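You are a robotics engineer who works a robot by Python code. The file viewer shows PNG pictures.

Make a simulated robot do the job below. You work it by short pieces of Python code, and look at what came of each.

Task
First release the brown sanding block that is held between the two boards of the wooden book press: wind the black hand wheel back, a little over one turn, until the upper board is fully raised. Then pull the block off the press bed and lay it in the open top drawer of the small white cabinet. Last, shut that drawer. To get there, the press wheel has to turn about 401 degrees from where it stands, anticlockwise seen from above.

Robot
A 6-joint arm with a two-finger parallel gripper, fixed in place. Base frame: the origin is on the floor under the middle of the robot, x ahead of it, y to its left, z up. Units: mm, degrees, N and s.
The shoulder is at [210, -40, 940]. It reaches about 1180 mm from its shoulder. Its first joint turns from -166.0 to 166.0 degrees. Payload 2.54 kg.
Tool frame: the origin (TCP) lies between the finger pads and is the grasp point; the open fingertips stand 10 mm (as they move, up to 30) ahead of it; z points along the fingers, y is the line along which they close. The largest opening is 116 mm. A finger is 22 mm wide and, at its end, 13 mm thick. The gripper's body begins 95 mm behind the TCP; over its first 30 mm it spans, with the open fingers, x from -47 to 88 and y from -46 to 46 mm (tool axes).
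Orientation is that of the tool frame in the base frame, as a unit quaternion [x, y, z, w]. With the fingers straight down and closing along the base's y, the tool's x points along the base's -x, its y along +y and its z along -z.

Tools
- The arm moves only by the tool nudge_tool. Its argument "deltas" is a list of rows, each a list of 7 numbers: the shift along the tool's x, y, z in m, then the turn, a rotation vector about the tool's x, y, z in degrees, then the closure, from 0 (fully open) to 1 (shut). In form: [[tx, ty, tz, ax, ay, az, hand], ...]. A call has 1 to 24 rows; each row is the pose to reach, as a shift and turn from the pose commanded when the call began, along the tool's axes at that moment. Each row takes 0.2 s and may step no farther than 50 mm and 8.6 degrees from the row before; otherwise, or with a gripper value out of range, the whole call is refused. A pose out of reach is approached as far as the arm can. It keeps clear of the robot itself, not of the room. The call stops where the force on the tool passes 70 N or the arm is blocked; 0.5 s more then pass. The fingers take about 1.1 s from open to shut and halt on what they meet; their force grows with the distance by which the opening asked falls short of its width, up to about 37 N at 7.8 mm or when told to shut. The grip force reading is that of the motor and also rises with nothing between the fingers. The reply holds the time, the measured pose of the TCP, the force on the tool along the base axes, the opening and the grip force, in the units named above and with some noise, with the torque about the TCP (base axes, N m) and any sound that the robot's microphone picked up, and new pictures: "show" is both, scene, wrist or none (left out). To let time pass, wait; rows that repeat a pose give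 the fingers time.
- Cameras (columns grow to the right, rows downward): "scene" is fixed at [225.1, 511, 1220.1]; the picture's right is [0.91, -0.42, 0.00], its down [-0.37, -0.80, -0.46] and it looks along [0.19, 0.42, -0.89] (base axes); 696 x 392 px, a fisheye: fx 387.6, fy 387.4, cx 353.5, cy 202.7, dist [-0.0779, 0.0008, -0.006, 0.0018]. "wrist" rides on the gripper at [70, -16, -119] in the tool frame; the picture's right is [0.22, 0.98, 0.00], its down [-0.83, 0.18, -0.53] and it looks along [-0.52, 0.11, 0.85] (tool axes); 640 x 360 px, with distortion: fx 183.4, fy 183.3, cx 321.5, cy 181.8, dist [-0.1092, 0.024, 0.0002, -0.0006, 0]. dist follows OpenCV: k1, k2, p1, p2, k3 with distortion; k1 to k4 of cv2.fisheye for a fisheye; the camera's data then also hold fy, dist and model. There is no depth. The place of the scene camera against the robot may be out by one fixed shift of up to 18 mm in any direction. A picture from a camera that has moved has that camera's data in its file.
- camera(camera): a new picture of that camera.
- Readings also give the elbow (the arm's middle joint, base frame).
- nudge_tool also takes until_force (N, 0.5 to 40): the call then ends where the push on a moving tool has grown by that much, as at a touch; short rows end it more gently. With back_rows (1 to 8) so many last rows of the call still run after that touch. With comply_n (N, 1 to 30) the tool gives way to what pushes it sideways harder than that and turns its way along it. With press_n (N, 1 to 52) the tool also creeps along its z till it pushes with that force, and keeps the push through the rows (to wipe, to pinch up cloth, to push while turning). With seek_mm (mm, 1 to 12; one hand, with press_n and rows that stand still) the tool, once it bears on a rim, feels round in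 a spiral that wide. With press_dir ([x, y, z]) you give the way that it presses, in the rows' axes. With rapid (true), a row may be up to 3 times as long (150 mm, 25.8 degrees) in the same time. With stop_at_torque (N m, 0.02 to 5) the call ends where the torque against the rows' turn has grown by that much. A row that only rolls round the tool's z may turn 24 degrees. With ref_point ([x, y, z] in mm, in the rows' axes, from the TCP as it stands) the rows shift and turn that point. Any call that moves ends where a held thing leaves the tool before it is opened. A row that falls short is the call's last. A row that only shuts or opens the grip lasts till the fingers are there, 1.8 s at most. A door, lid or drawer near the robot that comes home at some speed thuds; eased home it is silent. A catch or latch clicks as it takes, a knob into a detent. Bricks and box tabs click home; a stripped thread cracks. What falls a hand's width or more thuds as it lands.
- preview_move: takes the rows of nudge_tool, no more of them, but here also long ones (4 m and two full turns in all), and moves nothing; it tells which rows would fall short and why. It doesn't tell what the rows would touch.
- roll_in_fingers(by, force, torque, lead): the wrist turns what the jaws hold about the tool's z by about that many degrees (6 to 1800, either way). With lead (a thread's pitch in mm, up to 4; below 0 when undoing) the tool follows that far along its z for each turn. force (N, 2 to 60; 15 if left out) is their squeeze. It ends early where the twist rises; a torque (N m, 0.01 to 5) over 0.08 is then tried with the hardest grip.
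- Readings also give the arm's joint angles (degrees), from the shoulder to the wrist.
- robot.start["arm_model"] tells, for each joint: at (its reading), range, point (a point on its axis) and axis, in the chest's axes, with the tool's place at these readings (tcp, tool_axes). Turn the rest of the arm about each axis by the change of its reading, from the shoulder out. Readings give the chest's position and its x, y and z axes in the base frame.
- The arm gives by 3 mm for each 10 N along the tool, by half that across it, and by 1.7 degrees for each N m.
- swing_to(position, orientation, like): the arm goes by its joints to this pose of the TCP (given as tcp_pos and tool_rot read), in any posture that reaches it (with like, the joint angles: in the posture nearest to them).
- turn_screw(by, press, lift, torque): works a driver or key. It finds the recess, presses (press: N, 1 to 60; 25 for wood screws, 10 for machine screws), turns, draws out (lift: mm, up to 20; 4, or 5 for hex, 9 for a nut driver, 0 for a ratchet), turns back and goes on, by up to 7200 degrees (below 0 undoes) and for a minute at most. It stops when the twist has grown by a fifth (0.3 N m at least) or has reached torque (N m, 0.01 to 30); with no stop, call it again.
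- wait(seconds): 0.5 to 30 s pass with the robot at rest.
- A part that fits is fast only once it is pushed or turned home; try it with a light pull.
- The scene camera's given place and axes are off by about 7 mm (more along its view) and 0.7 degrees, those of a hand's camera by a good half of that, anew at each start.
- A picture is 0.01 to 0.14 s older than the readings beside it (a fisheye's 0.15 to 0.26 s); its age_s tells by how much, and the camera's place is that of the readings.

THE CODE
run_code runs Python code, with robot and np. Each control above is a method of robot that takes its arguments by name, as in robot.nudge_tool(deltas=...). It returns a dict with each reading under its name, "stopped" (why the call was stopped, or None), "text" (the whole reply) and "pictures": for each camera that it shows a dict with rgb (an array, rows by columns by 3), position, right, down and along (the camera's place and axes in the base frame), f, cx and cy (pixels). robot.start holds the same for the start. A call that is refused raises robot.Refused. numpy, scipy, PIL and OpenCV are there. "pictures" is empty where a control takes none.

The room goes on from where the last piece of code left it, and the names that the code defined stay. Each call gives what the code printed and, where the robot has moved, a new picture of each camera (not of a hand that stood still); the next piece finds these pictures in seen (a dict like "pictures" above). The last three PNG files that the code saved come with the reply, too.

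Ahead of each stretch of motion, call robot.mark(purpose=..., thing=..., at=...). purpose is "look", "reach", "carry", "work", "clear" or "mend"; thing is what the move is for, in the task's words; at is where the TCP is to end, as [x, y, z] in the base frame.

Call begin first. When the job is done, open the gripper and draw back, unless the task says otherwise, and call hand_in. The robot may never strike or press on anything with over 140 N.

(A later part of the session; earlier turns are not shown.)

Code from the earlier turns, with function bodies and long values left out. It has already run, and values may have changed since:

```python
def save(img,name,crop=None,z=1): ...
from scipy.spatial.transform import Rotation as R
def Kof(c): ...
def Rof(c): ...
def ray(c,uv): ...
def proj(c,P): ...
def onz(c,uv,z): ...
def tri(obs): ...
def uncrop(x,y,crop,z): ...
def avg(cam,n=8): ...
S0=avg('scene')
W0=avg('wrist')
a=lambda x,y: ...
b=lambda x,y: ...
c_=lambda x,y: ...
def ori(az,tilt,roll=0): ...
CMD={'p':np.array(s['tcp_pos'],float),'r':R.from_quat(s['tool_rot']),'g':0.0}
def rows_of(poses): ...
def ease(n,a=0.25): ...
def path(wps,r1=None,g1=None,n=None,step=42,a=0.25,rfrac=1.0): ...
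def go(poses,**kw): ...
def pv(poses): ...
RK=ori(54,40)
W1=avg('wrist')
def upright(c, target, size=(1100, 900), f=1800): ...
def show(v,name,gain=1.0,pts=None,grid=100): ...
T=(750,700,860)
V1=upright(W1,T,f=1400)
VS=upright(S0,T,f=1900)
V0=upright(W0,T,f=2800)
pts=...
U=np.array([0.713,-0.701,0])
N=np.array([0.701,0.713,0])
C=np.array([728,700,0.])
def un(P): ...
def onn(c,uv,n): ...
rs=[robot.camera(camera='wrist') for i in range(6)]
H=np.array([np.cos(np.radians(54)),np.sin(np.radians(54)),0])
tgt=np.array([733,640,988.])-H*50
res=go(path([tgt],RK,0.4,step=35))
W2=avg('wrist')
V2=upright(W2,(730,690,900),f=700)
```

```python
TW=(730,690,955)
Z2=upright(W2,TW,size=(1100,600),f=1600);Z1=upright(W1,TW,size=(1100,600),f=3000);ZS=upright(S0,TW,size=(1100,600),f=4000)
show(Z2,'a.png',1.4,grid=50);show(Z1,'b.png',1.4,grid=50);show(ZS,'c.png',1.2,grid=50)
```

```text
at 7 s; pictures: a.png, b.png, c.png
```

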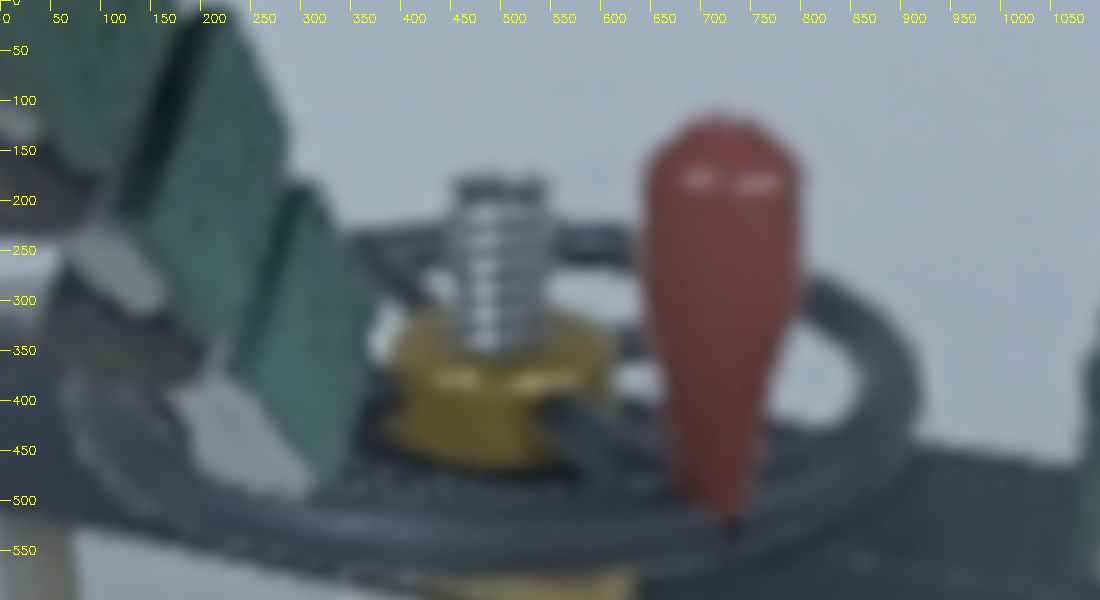

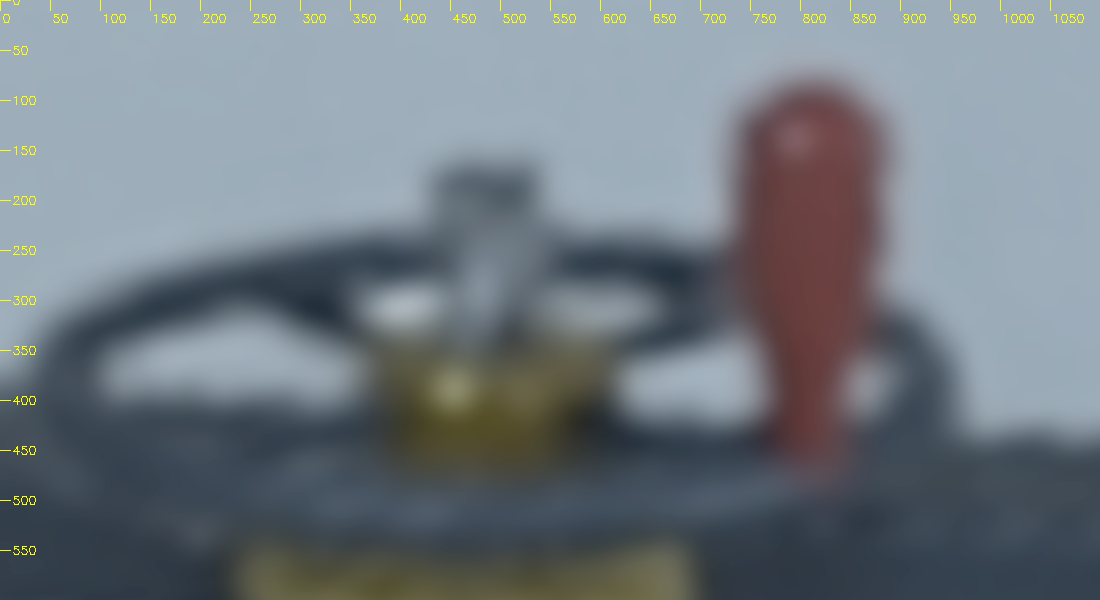

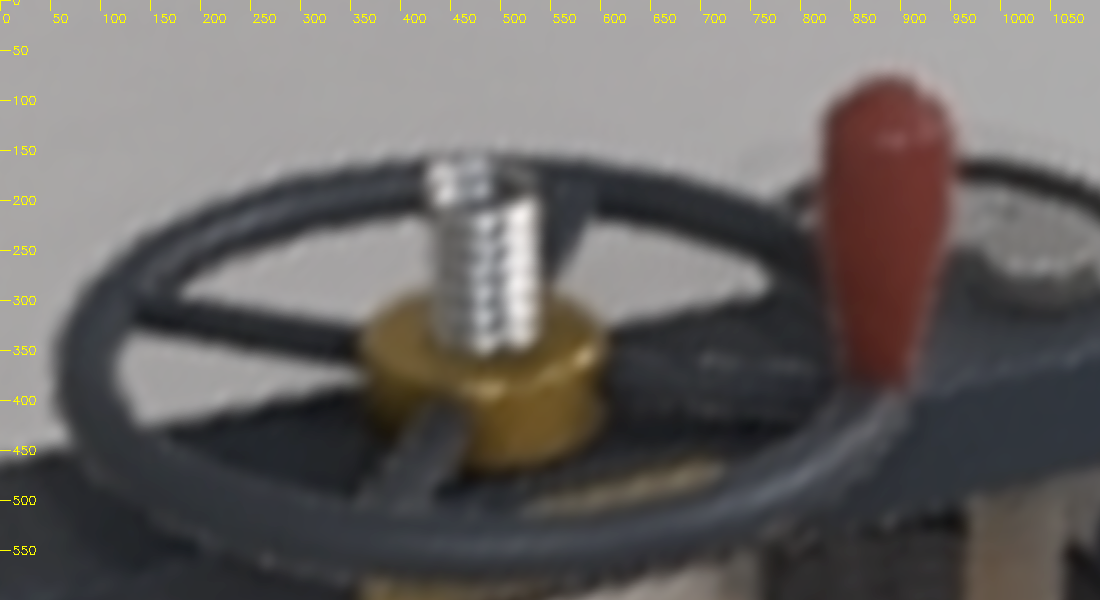

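```python
from scipy.optimize import least_squares
OBS={} # name -> list of (viewname, ray in the nominal base frame)
VIEW={'S':S0,'W0':W0,'W1':W1,'W2':W2}
def add(name,vn,v,uv,sig=0.6): OBS.setdefault(name,[]).append((vn,ray(v,uv),sig))
for k,(u,v) in pts.items():
    if k in('knob top ball','knob base','screw top','hub top','screw foot'): continue
    if u is not None: add(k,'S',VS,u,1.0)
    add(k,'W1',V1,v,0.8)
for k,uv in {'bolt L':(305,308),'screw FL':(268,664),'screw FR':(734,835),'base FL bottom':(237,711),'block FL top':(301,637),'block FR top':(610,740),'block BR top':(655,592),'block BL top':(393,531),'block FL bot':(313,681),'block FR bot':(605,776),'board BR':(745,520),'beam FL bot':(264,391),'beam FR bot':(838,510),'green corner screw':(946,740),'post R base':(748,700)}.items(): add(k,'W2',V2,uv,0.8)
for k,(a2,a1,aS) in {'knob':((722,180),(808,145),(888,135)),'knobbase':((717,505),(806,465),(874,380)),'screwtop':((500,188),(486,178),(483,182)),'hubtop':((499,343),(488,357),(482,337))}.items():
    add(k,'W2',Z2,a2,0.5);add(k,'W1',Z1,a1,0.5);add(k,'S',ZS,aS,0.5)
# far things seen in raw pictures
add('disc','S',S0,(559,208));add('disc','W0',W0,c_(465,640));add('disc','W1',W1,(351.2,67.2))
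add('rulerL','S',S0,a(20,652));add('rulerL','W0',W0,c_(620,650),1);add('rulerL','W1',V1,(15,845),1);add('rulerL','W2',V2,(175,730),1)
add('rulerR','S',S0,a(110,683));add('rulerR','W0',W0,c_(590,662),1);add('rulerR','W1',V1,(117,853),1);add('rulerR','W2',V2,(227,758),1)
add('cabBL','S',S0,b(450,80),1);add('cabBL','W2',V2,(172,483),1);add('cabBL','W1',W1,(406,154),1)
add('cabFL','S',S0,b(192,520),1);add('cabFL','W1',W1,(500,103),1)
for k,u,v in [('drFL',b(88,858),c_(808,128)),('drFR',b(523,1025),c_(562,262)),('cabBR',b(838,178),c_(803,665)),('cabFR',b(693,678),c_(645,437)),('eraser',(593,295),c_(307,595))]:
    add(k,'S',S0,u,1);add(k,'W0',W0,v,1)
add('knob','W0',V0,(728,137),1);add('hubtop','W0',V0,(538,255),1)
def corr(x,vn,i):
    c=VIEW[vn];Rc=Rof(c)
    if vn=='S': return c['position']+x[0:3], R.from_rotvec(x[3:6],degrees=True).as_matrix()
    e=x[12+6*i:18+6*i]
    return c['position']+Rc.T@x[6:9]+e[:3], R.from_rotvec(Rc.T@x[9:12]+e[3:],degrees=True).as_matrix()
def BA():
    global PT,XC,COR
    names=[k for k in OBS if len(set(o[0] for o in OBS[k]))>1];vns=list(VIEW);nv=len(vns);n0=12+6*nv
    P0=[]
    for k in names:
        A=np.zeros((3,3));bb=np.zeros(3)
        for vn,d,sg in OBS[k]: M=np.eye(3)-np.outer(d,d);A+=M;bb+=M@VIEW[vn]['position']
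        P0.append(np.linalg.solve(A,bb))
    sig=np.r_[[9]*3,[.5]*3,[2.5]*3,[.3]*3,([1.2]*3+[.15]*3)*nv]
    def f(x):
        co={vn:corr(x,vn,i) for i,vn in enumerate(vns)};r=[x[:n0]/sig]
        for j,k in enumerate(names):
            P=x[n0+3*j:n0+3*j+3]
            for vn,d,sg in OBS[k]:
                p,Rm=co[vn];q=P-p;q=q/np.linalg.norm(q);r.append((q-Rm@d)*VIEW[vn]['f']/sg)
        return np.concatenate(r)
    sol=least_squares(f,np.r_[np.zeros(n0),np.ravel(P0)],loss='soft_l1',x_scale='jac')
    x=sol.x;XC=x[:n0];PT={k:x[n0+3*j:n0+3*j+3] for j,k in enumerate(names)};COR={vn:corr(x,vn,i) for i,vn in enumerate(vns)}
    print('cost',sol.cost,'n',len(sol.fun),'scene',x[:6].round(2).tolist(),'wrist',x[6:12].round(2).tolist())
    for i,vn in enumerate(vns): print(vn,x[12+6*i:18+6*i].round(2).tolist())
def fix(v,vn):
    p,Rm=COR[vn];w=dict(v);w['position']=p
    for k in('right','down','along'): w[k]=Rm@v[k]
    return w
BA()
for k,P in PT.items(): print(k,P,un(P))
print('radius',np.linalg.norm((PT['knob']-PT['hubtop'])[:2]),np.linalg.norm((PT['knobbase']-PT['hubtop'])[:2]))
```

```text
cost 10.106118391468517 n 312 scene [-10.0, -0.87, -0.01, 0.23, 0.12, -0.1] wrist [-0.34, -0.18, 0.0, 0.11, 0.22, -0.09]
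S [0.0, -0.0, 0.0, 0.0, 0.0, -0.0]
W0 [-0.04, 0.08, 0.0, 0.02, 0.0, 0.01]
W1 [0.15, 0.5, -0.22, 0.03, 0.04, 0.03]
W2 [0.01, -0.6, 0.21, -0.07, -0.04, -0.0]
bolt L [657.2 772.6 936.5] [-101.3    2.1  936.5]
bolt R [795.  631.6 937.9] [ 95.8  -1.8 937.9]
post R base [801.9 637.6 783.3] [ 96.5   7.3 783.3]
screw FL [611.6 734.9 789.1] [-107.5  -56.7  789.1]
screw FR [756.5 587.  790.5] [ 99.5 -60.5 790.5]
base FR top [759.  569.2 787.7] [113.8 -71.5 787.7]
base FL bottom [594.1 733.5 769.7] [-119.   -70.   769.7]
base FR bottom [759.7 569.8 767.1] [113.8 -70.6 767.1]
block FL top [630.9 669.8 859.6] [-48.  -89.6 859.6]
block FR top [707.3 594.5 861.4] [ 59.2 -89.7 861.4]
block BR top [748.5 638.9 864.3] [ 57.4 -29.2 864.3]
block BL top [671.  710.8 864.6] [-48.2 -32.3 864.6]
block FL bot [631.4 668.9 838.4] [-47.1 -89.9 838.4]
block FR bot [709.3 599.  835.9] [ 57.5 -85.2 835.9]
board BR [833.1 693.4 833.3] [ 79.6  68.9 833.3]
board FL bot [610.7 707.1 829.1] [-88.7 -77.2 829.1]
beam FL bot [635.  767.6 906.6] [-113.7  -17.   906.6]
beam FR bot [791.8 609.  907.7] [109.3 -20.2 907.7]
green corner screw [874.9 593.9 771.7] [179.1  27.3 771.7]
knob [730.6 641.1 984.6] [ 43.2 -40.2 984.6]
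knobbase [732.5 642.2 942.2] [ 43.7 -38.1 942.2]
screwtop [726.8 702.5 968.7] [ -2.6   0.9 968.7]
hubtop [726.6 702.7 943. ] [ -2.9   1.  943. ]
disc [586.1 590.5 767.6] [ -24.4 -177.6  767.6]
rulerL [567.2 732.1 767.7] [-137.1  -89.8  767.7]
rulerR [589.  709.5 768.4] [-105.7  -90.7  768.4]
cabBL [ 519.1 1203.6  624.8] [-502.   212.6  624.8]
cabFL [241.8 923.8 625.1] [-503.5 -181.3  625.1]
drFL [125.8 781.7 588.4] [-486.7 -363.9  588.4]
drFR [289.8 615.9 589.5] [-253.5 -367.1  589.5]
cabBR [ 728.7 1022.3  610.1] [-225.4  230.3  610.1]
cabFR [439.8 733.4 616.2] [-228.9 -178.2  616.2]
eraser [557.6 450.9 769. ] [  53.1 -297.   769. ]
radius 61.80378604676156 60.85757598436617
at 7 s; pictures: none, as the robot has not moved
```

```python
Z2f,Z1f,ZSf=fix(Z2,'W2'),fix(Z1,'W1'),fix(ZS,'S')
outer=[(Z2f,[(922,385),(880,310),(820,272),(600,223),(400,227),(850,495),(760,545),(600,572),(450,575),(300,562),(170,525),(85,465),(57,405)]),
(ZSf,[(55,370),(100,270),(200,198),(350,160),(550,152),(700,178),(100,485),(200,545),(350,577),(550,582),(700,556),(850,490),(915,425)]),
(Z1f,[(37,385),(100,300),(250,250),(400,235),(620,237),(900,312),(960,395),(400,545),(600,543)])]
inner=[(Z2f,[(857,380),(830,330),(600,265),(830,430)]),(ZSf,[(115,365),(200,275),(300,228),(400,208),(620,212),(750,258),(135,430),(600,512)]),(Z1f,[(100,380),(170,325),(400,282),(620,283),(895,380)])]
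th=np.linspace(0,2*np.pi,1440)
def fr(x):
    Cc=np.c_[x[0]+x[3]*np.cos(th),x[1]+x[3]*np.sin(th),x[2]+0*th];r=[]
    for v,L in outer+inner:
        for uv in L:
            d=ray(v,uv);q=Cc-v['position'];r.append(np.min(np.linalg.norm(q-np.outer(q@d,d),axis=1))-x[4])
    return np.array(r)
sol=least_squares(fr,[726.6,702.6,936,61,4.5]);print(sol.x.round(2).tolist(),sol.fun.round(1))
x=sol.x;Cc=np.c_[x[0]+x[3]*np.cos(th),x[1]+x[3]*np.sin(th),x[2]+0*th][::20]
ex=np.array([[x[0],x[1],z] for z in range(936,975,6)]+[[731.3,641.5,z] for z in range(936,996,6)])
show(Z2f,'a.png',1.4,np.r_[Cc,ex]);show(ZSf,'b.png',1.2,np.r_[Cc,ex])
```

```text
[725.97, 701.84, 941.18, 61.57, 4.35] [-0.6 -0.4 -0.  -0.3 -0.8 -0.4  0.6 -0.2 -0.5 -0.1  0.3  0.4  0.8 -0.2
  0.4  1.8  1.2  0.9  0.4  1.6  1.6  0.5  0.4  0.4  0.9  1.8 -3.6 -0.8
  0.1 -0.4 -0.4 -1.  -0.2 -1.8 -1.6  1.4 -0.7 -0.4  0.3  0.5  0.8 -0.6
 -0.9 -0.9  0.8 -1.  -0.2  2.1 -0.5 -0.8 -1.1  0.1]
at 7 s; pictures: a.png, b.png
```

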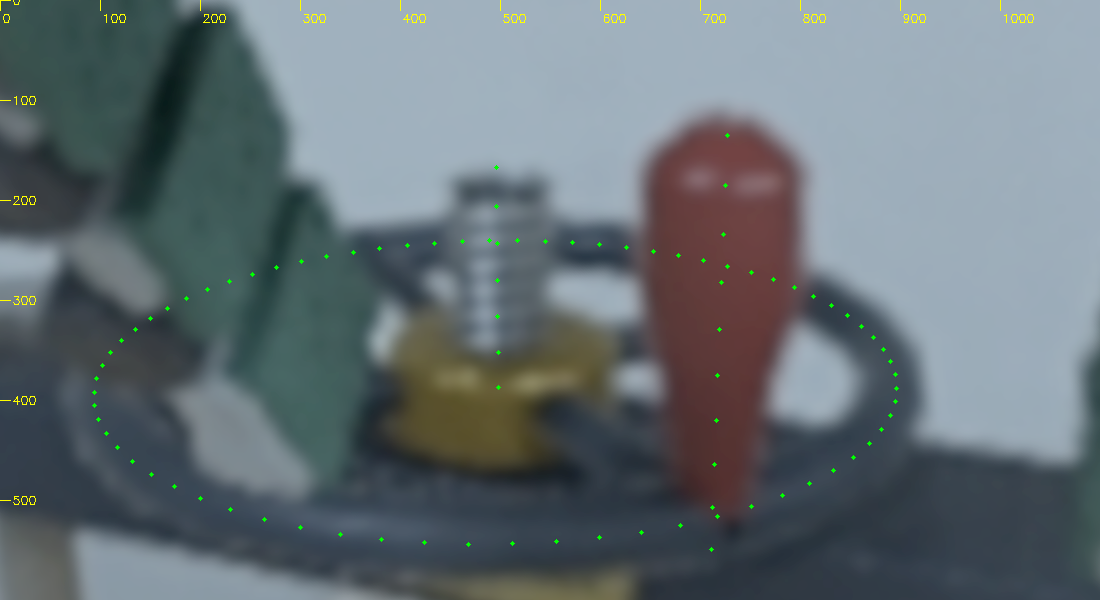

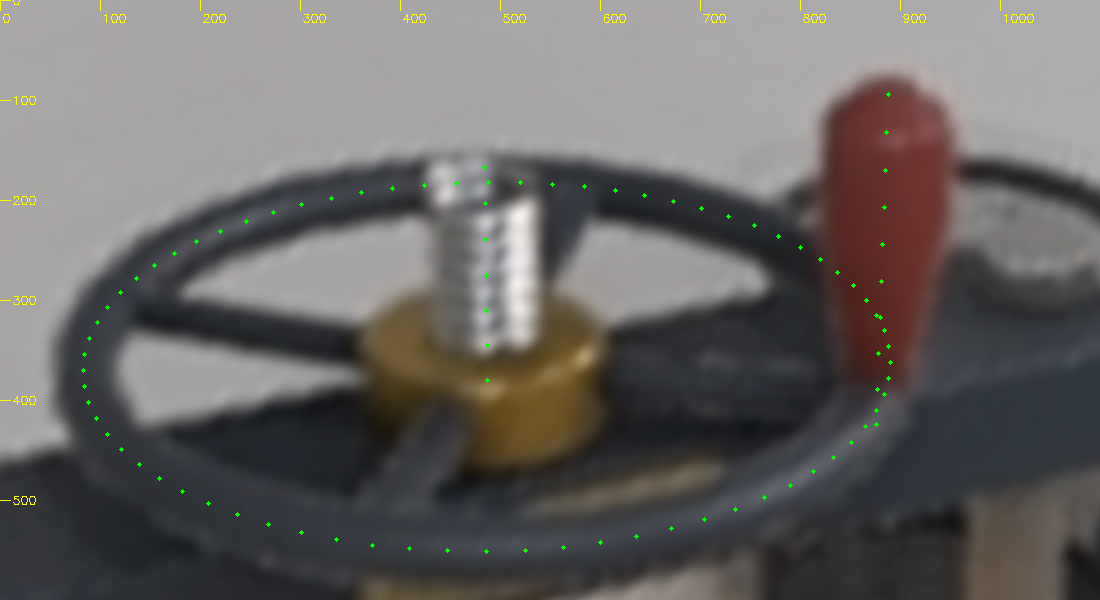

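```python
def toolpt(v,uv,res,y):
    r=R.from_quat(res['tool_rot']);p=r.inv().apply(v['position']-np.array(res['tcp_pos']));d=r.inv().apply(ray(v,uv));return p+d*(y-p[1])/d[1]
for uv in [(440,255),(475,305),(460,390),(410,345),(397,168),(432,235),(390,325),(355,270),(335,45),(383,140),(345,255),(272,170)]: print(uv,toolpt(V2,uv,res,34.75))
print(W2['position']-R.from_quat(res['tool_rot']).apply([70,-16,-119]))
```

```text
(440, 255) [ -1.9  34.7 -12.5]
(475, 305) [-6.1 34.8 11.8]
(460, 390) [13.4 34.8 14.8]
(410, 345) [ 18.7  34.8 -15.2]
(397, 168) [ -1.4  34.7 -36. ]
(432, 235) [ -2.3  34.8 -18. ]
(390, 325) [ 20.   34.8 -24.3]
(355, 270) [ 19.5  34.8 -39. ]
(335, 45) [ -0.6  34.8 -58.6]
(383, 140) [ -1.2  34.8 -42. ]
(345, 255) [ 19.5  34.8 -42.6]
(272, 170) [ 21.6  34.8 -61.4]
[703.7 598.2 987. ]
at 7 s; pictures: none, as the robot has not moved
```

```python
KN=np.array([731.3,641.0,0]);WC=np.array([726.3,702.2,0])
G=KN-5*H+np.array([0,1,985.5])
ps=path([G],RK,0.68,n=5)
ps+=[(G,RK,0.9)]
res=go(ps)
W3=avg('wrist',4)
V3=upright(W3,(730,660,965),size=(1000,800),f=800);show(V3,'a.png',1.4)
print(W3['position']-RK.apply([70,-16,-119]))
```

```text
clock: 9.5
tcp_pos: [730.5, 638.6, 984.5]
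tool_rot: [-0.428, 0.836, 0.157, 0.306]
ft_force: [1.0, 3.8, 0.4]
ft_torque: [0.01, -0.01, -0.08]
opening: 20.4
grip_force: 36.6
joint angles: [-52.1, 31.0, 0.0, 112.0, 1.9, 49.7, -2.7]
elbow: [351.4, 140.6, 1325.3]
joints allow a turn about the tool's z of: [170.0, -170.0]
chest position: [211.2, 1.3, 940.3]
chest axes: [[1.0, 0.0, -0.0008], [0.0, 1.0, -0.0016], [0.0008, 0.0016, 1.0]]
cmd [728.4 638.  985.5]
[729.3 639.1 984.3]
at 10 s; pictures: scene, wrist, a.png
```

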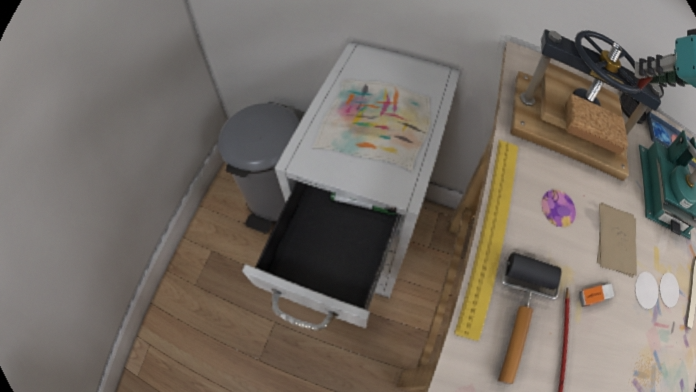

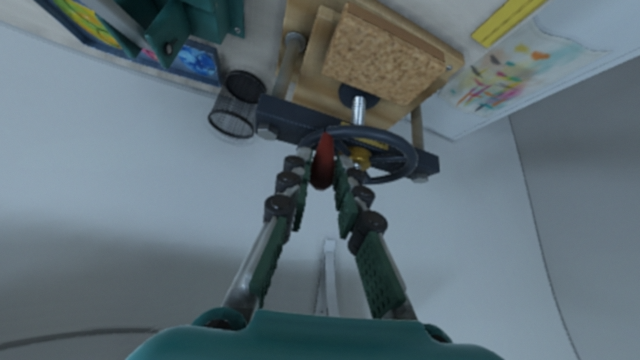

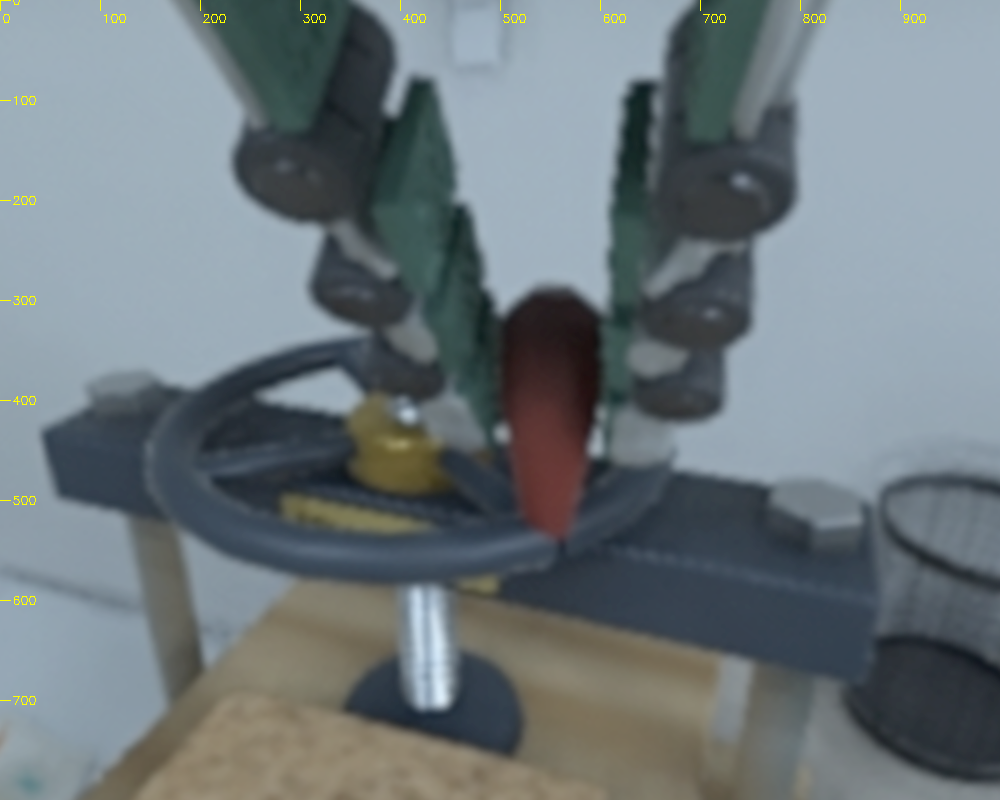

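```python
TH0=np.degrees(np.arctan2(*(KN-WC)[[1,0]]));RAD=61.6
def circ(a): 
    t=np.radians(TH0+a);t0=np.radians(TH0)
    return G+np.array([0,0.7,0])+RAD*np.array([np.cos(t)-np.cos(t0),np.sin(t)-np.sin(t0),0])
def arc(a0,a1,n,g=0.9,a=0.2): return [(circ(a0+(a1-a0)*u),RK,g) for u in ease(n,a)]
robot.mark(purpose='work',thing='black hand wheel of the book press',at=[float(v) for v in circ(401)])
res=go(arc(0,90,11))
W4=avg('wrist',4);S4=avg('scene',4)
V4=upright(W4,(750,700,930),size=(1000,900),f=650);show(V4,'a.png',1.4)
show(upright(S4,T,f=1900),'b.png',1.2)
print(W4['position']-RK.apply([70,-16,-119]))
```

```text
clock: 12.2
tcp_pos: [792.2, 701.7, 984.8]
tool_rot: [-0.43, 0.835, 0.152, 0.307]
ft_force: [14.6, -7.3, 0.1]
ft_torque: [-0.08, -0.29, 0.29]
opening: 20.1
grip_force: 35.9
joint angles: [-51.6, 42.4, 0.0, 103.8, 1.6, 50.0, -3.5]
elbow: [397.0, 193.9, 1269.0]
joints allow a turn about the tool's z of: [170.0, -170.0]
chest position: [212.0, 2.4, 939.2]
chest axes: [[1.0, -0.0002, -0.0014], [0.0002, 1.0, -0.0012], [0.0014, 0.0012, 1.0]]
cmd [784.7 705.1 985.5]
[791.9 700.4 985.3]
at 12 s; pictures: scene, wrist, a.png, b.png
```

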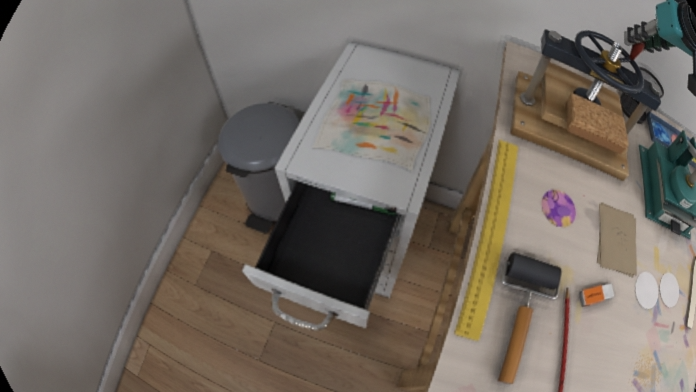

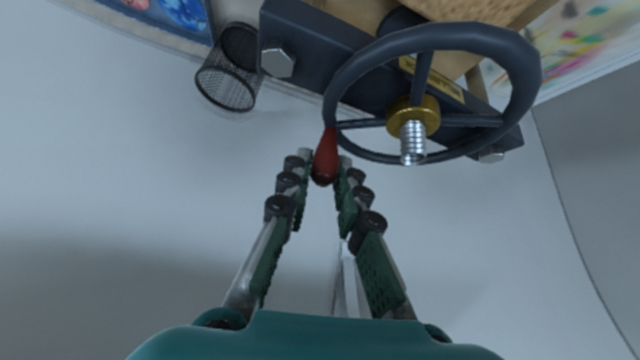

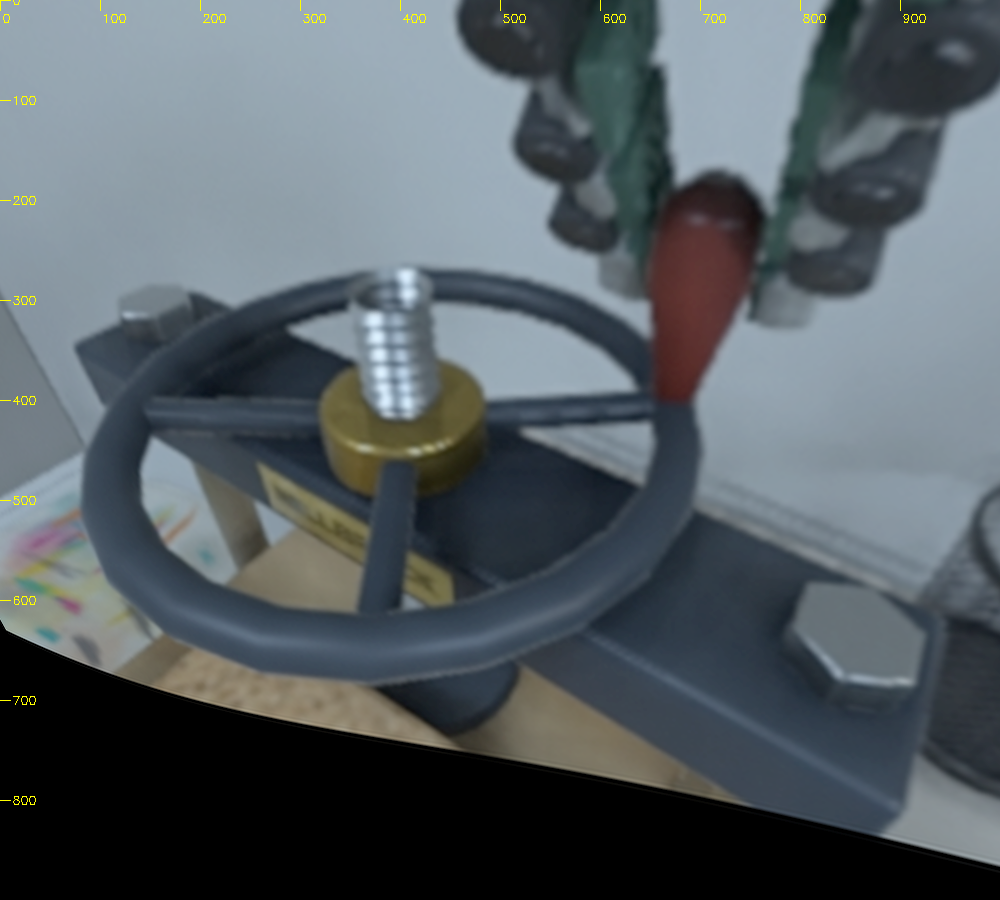

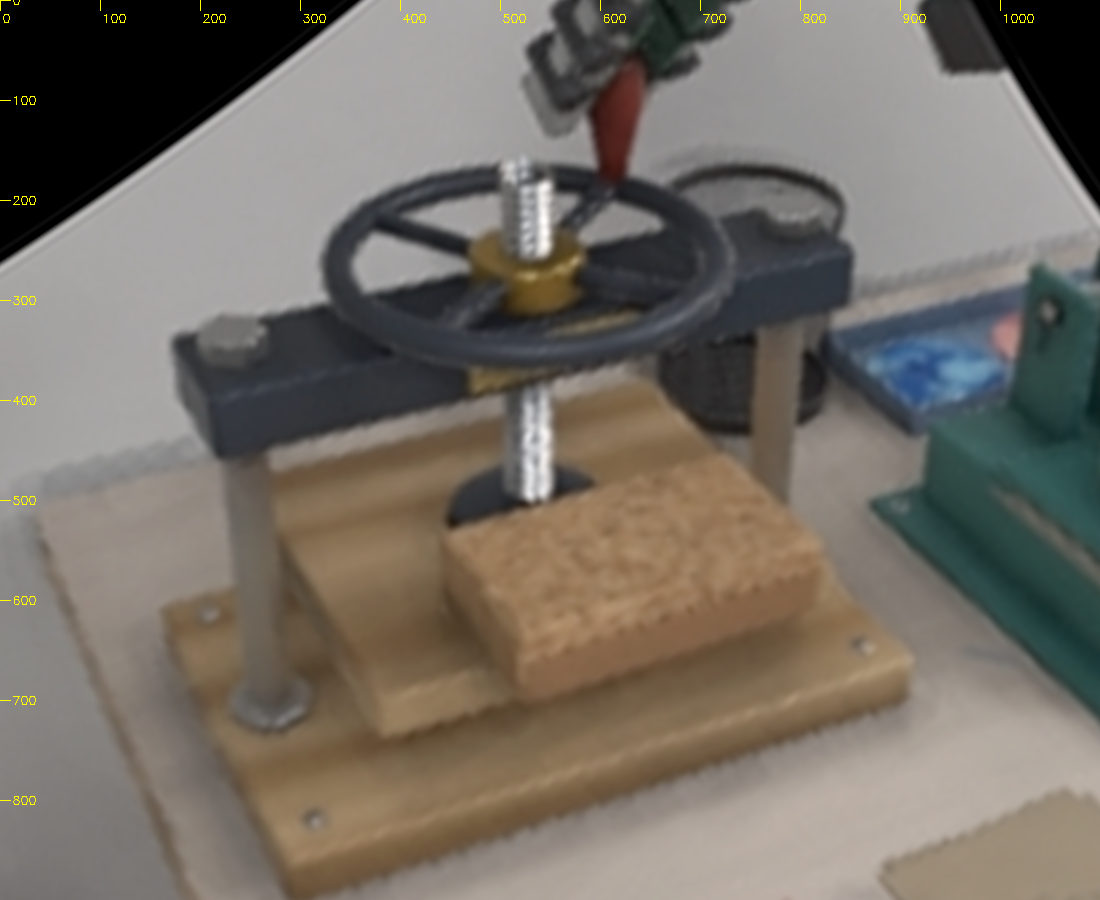

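```python
VIEW['W3']=W3;VIEW['W4']=W4
add('bolt L','W3',V3,(125,381),0.8);add('bolt R','W3',V3,(815,499),0.8);add('beam FL bot','W3',V3,(58,496),0.8);add('beam FR bot','W3',V3,(866,680),0.8)
add('knobbase','W3',V3,(545,530),0.8);add('knob','W3',V3,(552,335),1.5)
add('bolt L','W4',V4,(156,298),0.8);add('bolt R','W4',V4,(858,633),0.8);add('hubtop','W4',V4,(402,402),0.8)
add('bolt R','S',ZS,(1040,232),0.8)
VS4=upright(S4,T,f=1900)
add('kb4','W4',V4,(675,393),0.6);add('kb4','S',VS4,(611,178),0.6)
BA()
for k in('hubtop','knob','knobbase','kb4','bolt L','bolt R'): print(k,PT[k])
print((PT['bolt L']+PT['bolt R'])/2)
print('knobbase rel camera 3',PT['knobbase']-COR['W3'][0],' 4',PT['kb4']-COR['W4'][0])
for k in('knobbase','kb4'):
    d=PT[k]-PT['hubtop'];print(np.hypot(d[0],d[1]),np.degrees(np.arctan2(d[1],d[0])))
im=np.concatenate([W3['rgb'][110:220,270:380],W4['rgb'][110:220,270:380]],1);save(im,'a.png',None,6)
```

```text
cost 13.950551100499492 n 360 scene [-11.49, -0.74, 0.92, 0.24, 0.13, -0.03] wrist [-0.43, -0.46, -0.12, 0.11, 0.25, -0.16]
S [0.0, -0.0, -0.0, 0.0, -0.0, -0.0]
W0 [-0.12, 0.15, -0.03, 0.03, 0.02, 0.03]
W1 [0.03, 0.52, -0.07, 0.05, 0.05, 0.03]
W2 [0.39, -0.16, 0.33, -0.01, -0.04, -0.03]
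W3 [0.51, -0.28, 0.14, -0.04, -0.04, -0.01]
W4 [-0.73, -0.18, -0.4, -0.02, 0.01, 0.03]
hubtop [727.5 704.4 942.4]
knob [731.8 642.6 984.1]
knobbase [733.3 643.6 941.7]
kb4 [789.1 696.1 942.5]
bolt L [658.6 776.1 936.4]
bolt R [796.  633.3 938.7]
[727.3 704.7 937.5]
knobbase rel camera 3 [ 66.7 119.9 -88.6]  4 [ 61.1 111.  -88.3]
61.15575649778633 -84.54787960184369
62.16527649921923 -7.746328854477896
at 12 s; pictures: a.png
```

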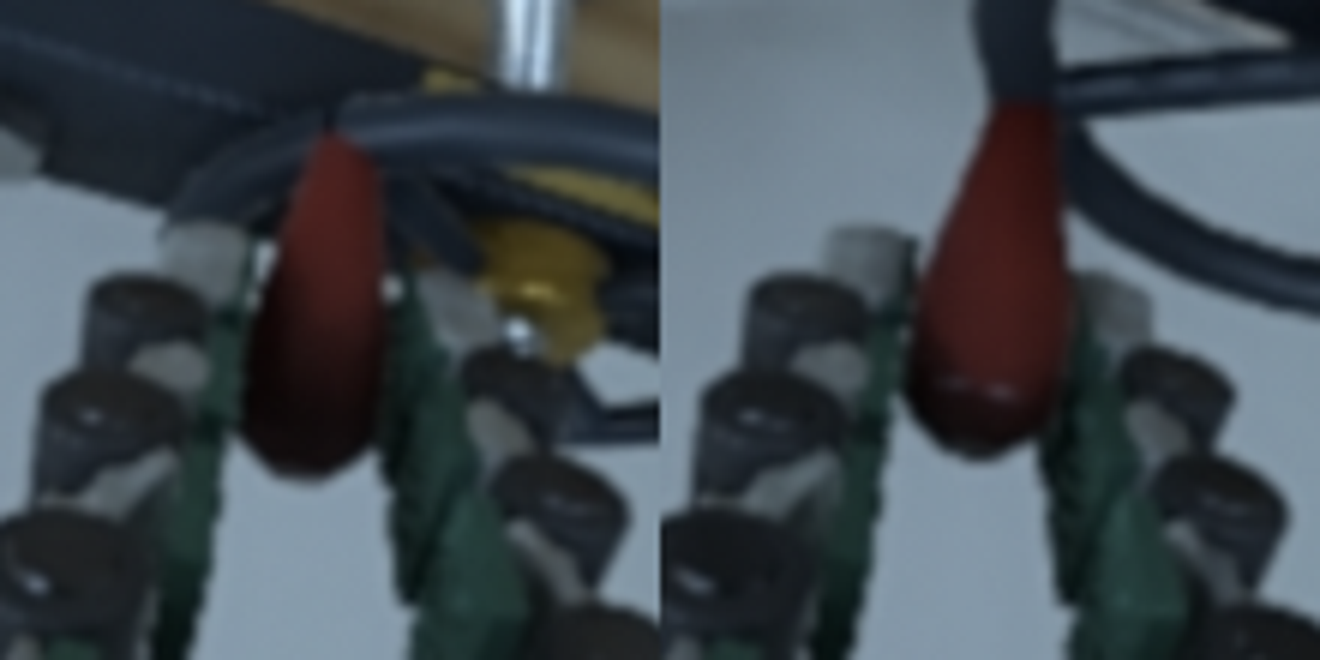

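```python
TH0=-84.8
OA=[77,94,115,165,200,285,340,380,420];OO=[10.5,10.5,8.5,2.5,2.5,-6,-2,-2,2]
def arc(a0,a1,n,g=0.85,a=0.2):
    A=[a0+(a1-a0)*u for u in ease(n,a)]
    return [(circ(x)+H*np.interp(x,OA,OO),RK,g) for x in A]
ps=arc(80,215,14);print(np.array([p[0] for p in ps[:3]]))
res=go(ps)
W5=avg('wrist',4);S5=avg('scene',4)
VS5=upright(S5,T,f=1900);show(VS5,'b.png',1.2)
print(W5['position']-RK.apply([70,-16,-119]))
im=np.concatenate([W3['rgb'][110:220,270:380],W5['rgb'][110:220,270:380]],1);save(im,'a.png',None,5)
```

```text
[[790.5 706.6 985.5]
 [790.3 714.3 985.5]
 [787.7 725.2 985.5]]
clock: 15.3
tcp_pos: [686.6, 747.9, 985.4]
tool_rot: [-0.427, 0.836, 0.157, 0.306]
ft_force: [2.6, 1.0, 1.2]
ft_torque: [0.02, -0.1, 0.1]
opening: 20.7
grip_force: 14.1
joint angles: [-59.8, 39.3, 0.0, 106.2, -4.6, 49.9, 7.2]
elbow: [349.8, 202.5, 1284.0]
joints allow a turn about the tool's z of: [160.0, -180.0]
chest position: [210.5, 1.6, 938.8]
chest axes: [[1.0, 0.0, -0.0008], [0.0, 1.0, -0.0017], [0.0008, 0.0017, 1.0]]
cmd [683.6 747.9 985.5]
[685.3 747.7 983.7]
at 15 s; pictures: scene, wrist, b.png, a.png
```

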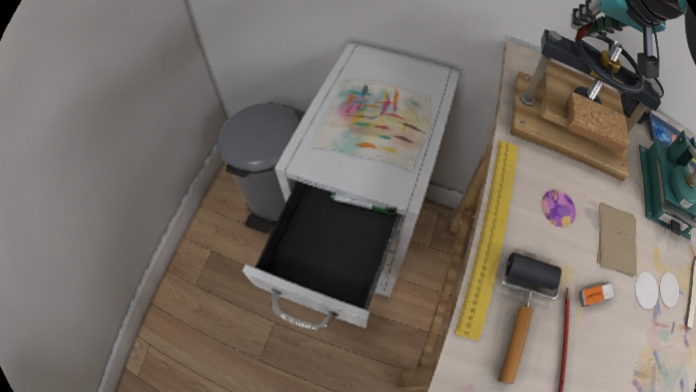

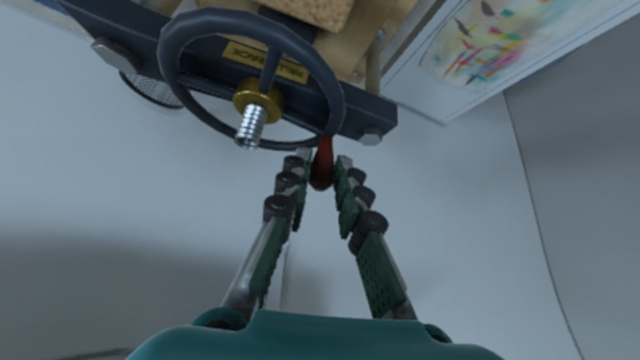

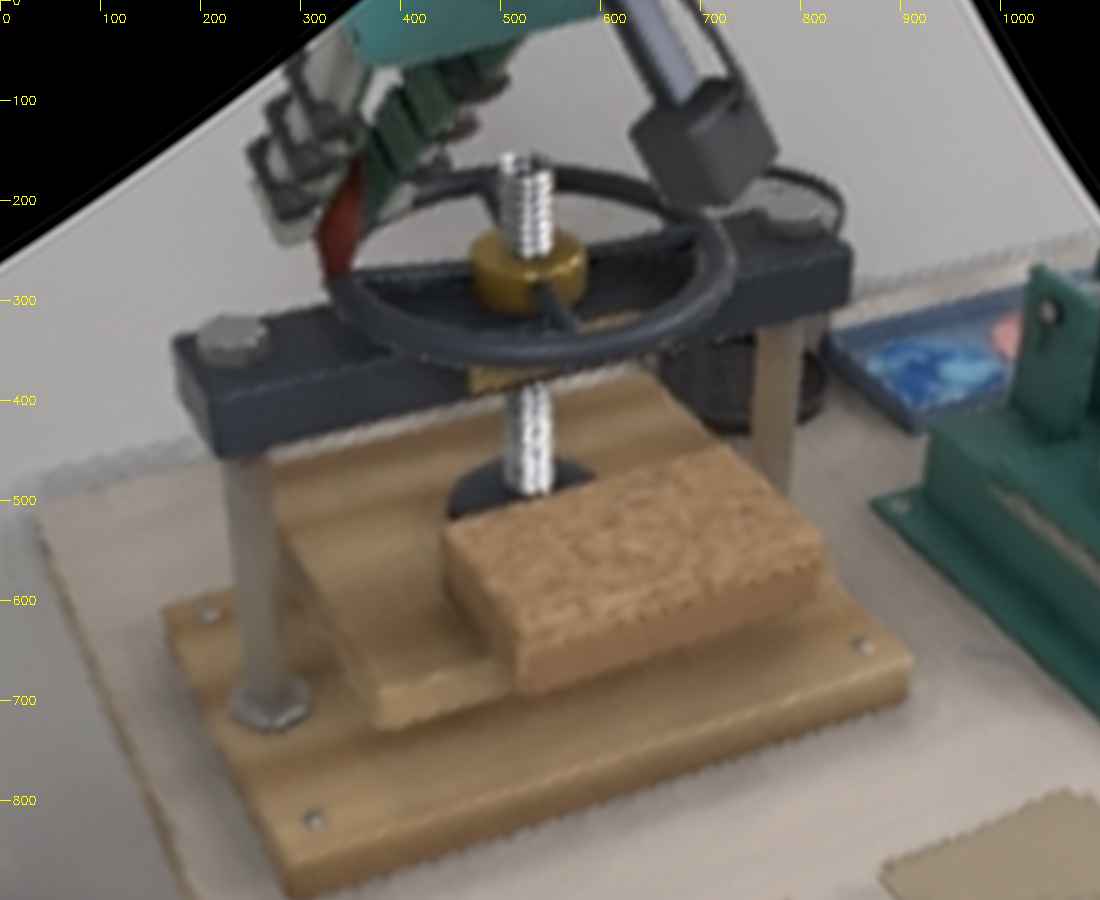

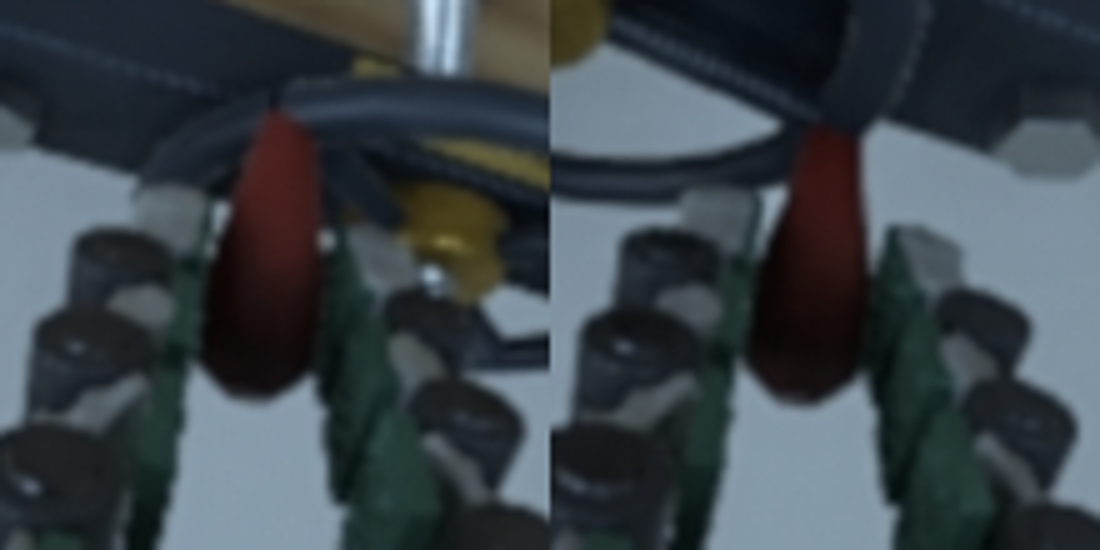

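```python
res=go(arc(215,375,16))
W6=avg('wrist',4);S6=avg('scene',4)
VS6=upright(S6,T,f=1900);show(VS6,'b.png',1.2)
print(W6['position']-RK.apply([70,-16,-119]))
im=np.concatenate([W3['rgb'][110:220,270:380],W6['rgb'][110:220,270:380]],1);save(im,'a.png',None,5)
```

```text
clock: 18.8
tcp_pos: [743.4, 641.7, 986.6]
tool_rot: [-0.43, 0.836, 0.158, 0.302]
ft_force: [-2.9, 0.0, -0.4]
ft_torque: [-0.01, 0.09, 0.2]
opening: 20.7
grip_force: 14.3
joint angles: [-51.3, 32.3, 0.0, 110.9, 3.0, 50.1, -4.3]
elbow: [358.9, 145.2, 1316.9]
joints allow a turn about the tool's z of: [170.0, -170.0]
chest position: [210.4, 1.4, 938.9]
chest axes: [[1.0, 0.0, -0.0007], [0.0, 1.0, -0.0015], [0.0007, 0.0015, 1.0]]
cmd [742.9 640.6 985.5]
[744.4 639.9 985. ]
at 19 s; pictures: scene, wrist, b.png, a.png
```

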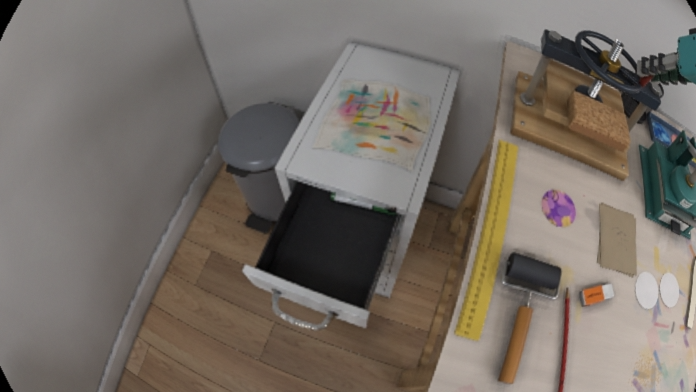

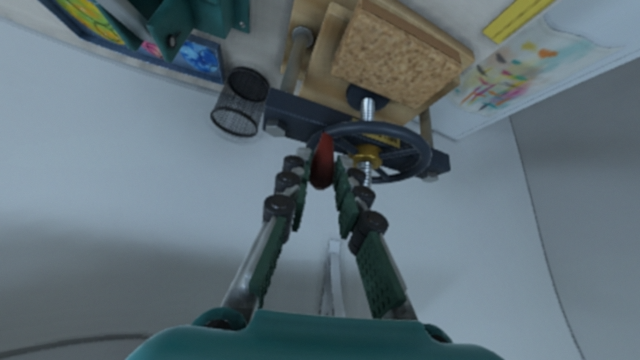

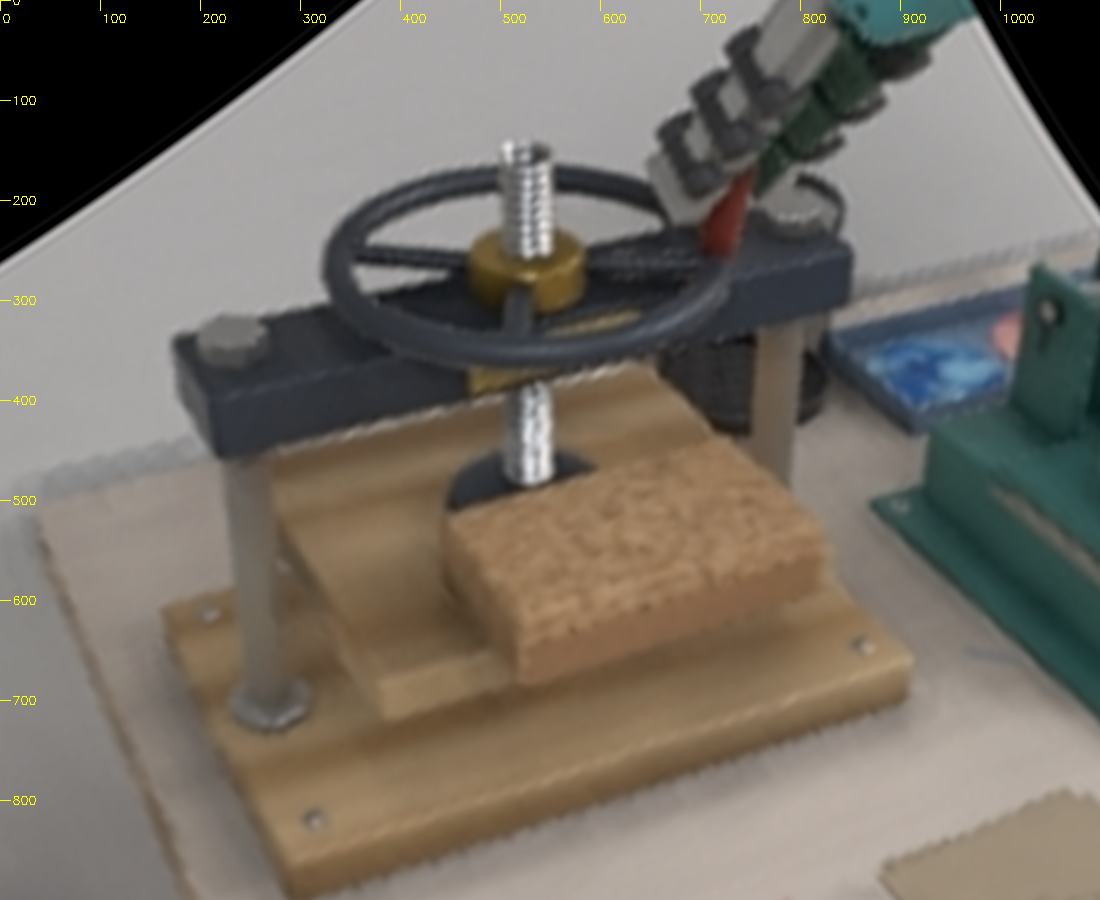

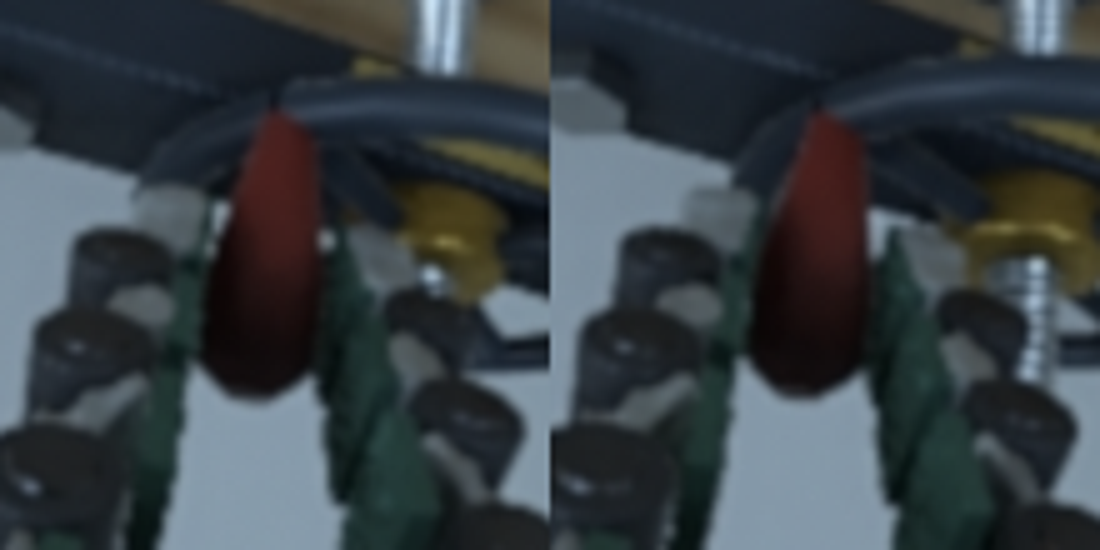

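```python
A=np.arange(379,416,4.)
res=go([(circ(x)+H*np.interp(x,OA,OO),RK,0.85) for x in A],until_force=9)
W7=avg('wrist',4);S7=avg('scene',6)
VS7=upright(S7,T,f=1900);show(VS7,'b.png',1.2)
print(W7['position']-RK.apply([70,-16,-119]))
im=np.concatenate([W3['rgb'][110:220,270:380],W7['rgb'][110:220,270:380]],1);save(im,'a.png',None,5)
V7=upright(W7,(740,690,930),size=(1000,900),f=700);show(V7,'c.png',1.4)
```

```text
clock: 21.2
tcp_pos: [770.9, 659.8, 985.0]
tool_rot: [-0.427, 0.837, 0.158, 0.304]
ft_force: [-1.1, 1.5, 2.2]
ft_torque: [0.08, 0.02, -0.07]
opening: 20.5
grip_force: 12.7
joint angles: [-50.7, 36.1, 0.0, 108.4, 3.1, 49.9, -4.5]
elbow: [376.3, 162.4, 1297.8]
joints allow a turn about the tool's z of: [170.0, -160.0]
chest position: [210.5, 1.4, 938.8]
chest axes: [[1.0, 0.0, -0.0008], [0.0, 1.0, -0.0015], [0.0008, 0.0015, 1.0]]
stopped in row 9: the force on the tool changed by as much as was asked; the commanded pose now lies on the row's line, as far along as the tool got
cmd [770.9 659.8 985. ]
[768.2 659.2 985. ]
at 21 s; pictures: scene, wrist, b.png, a.png, c.png
```

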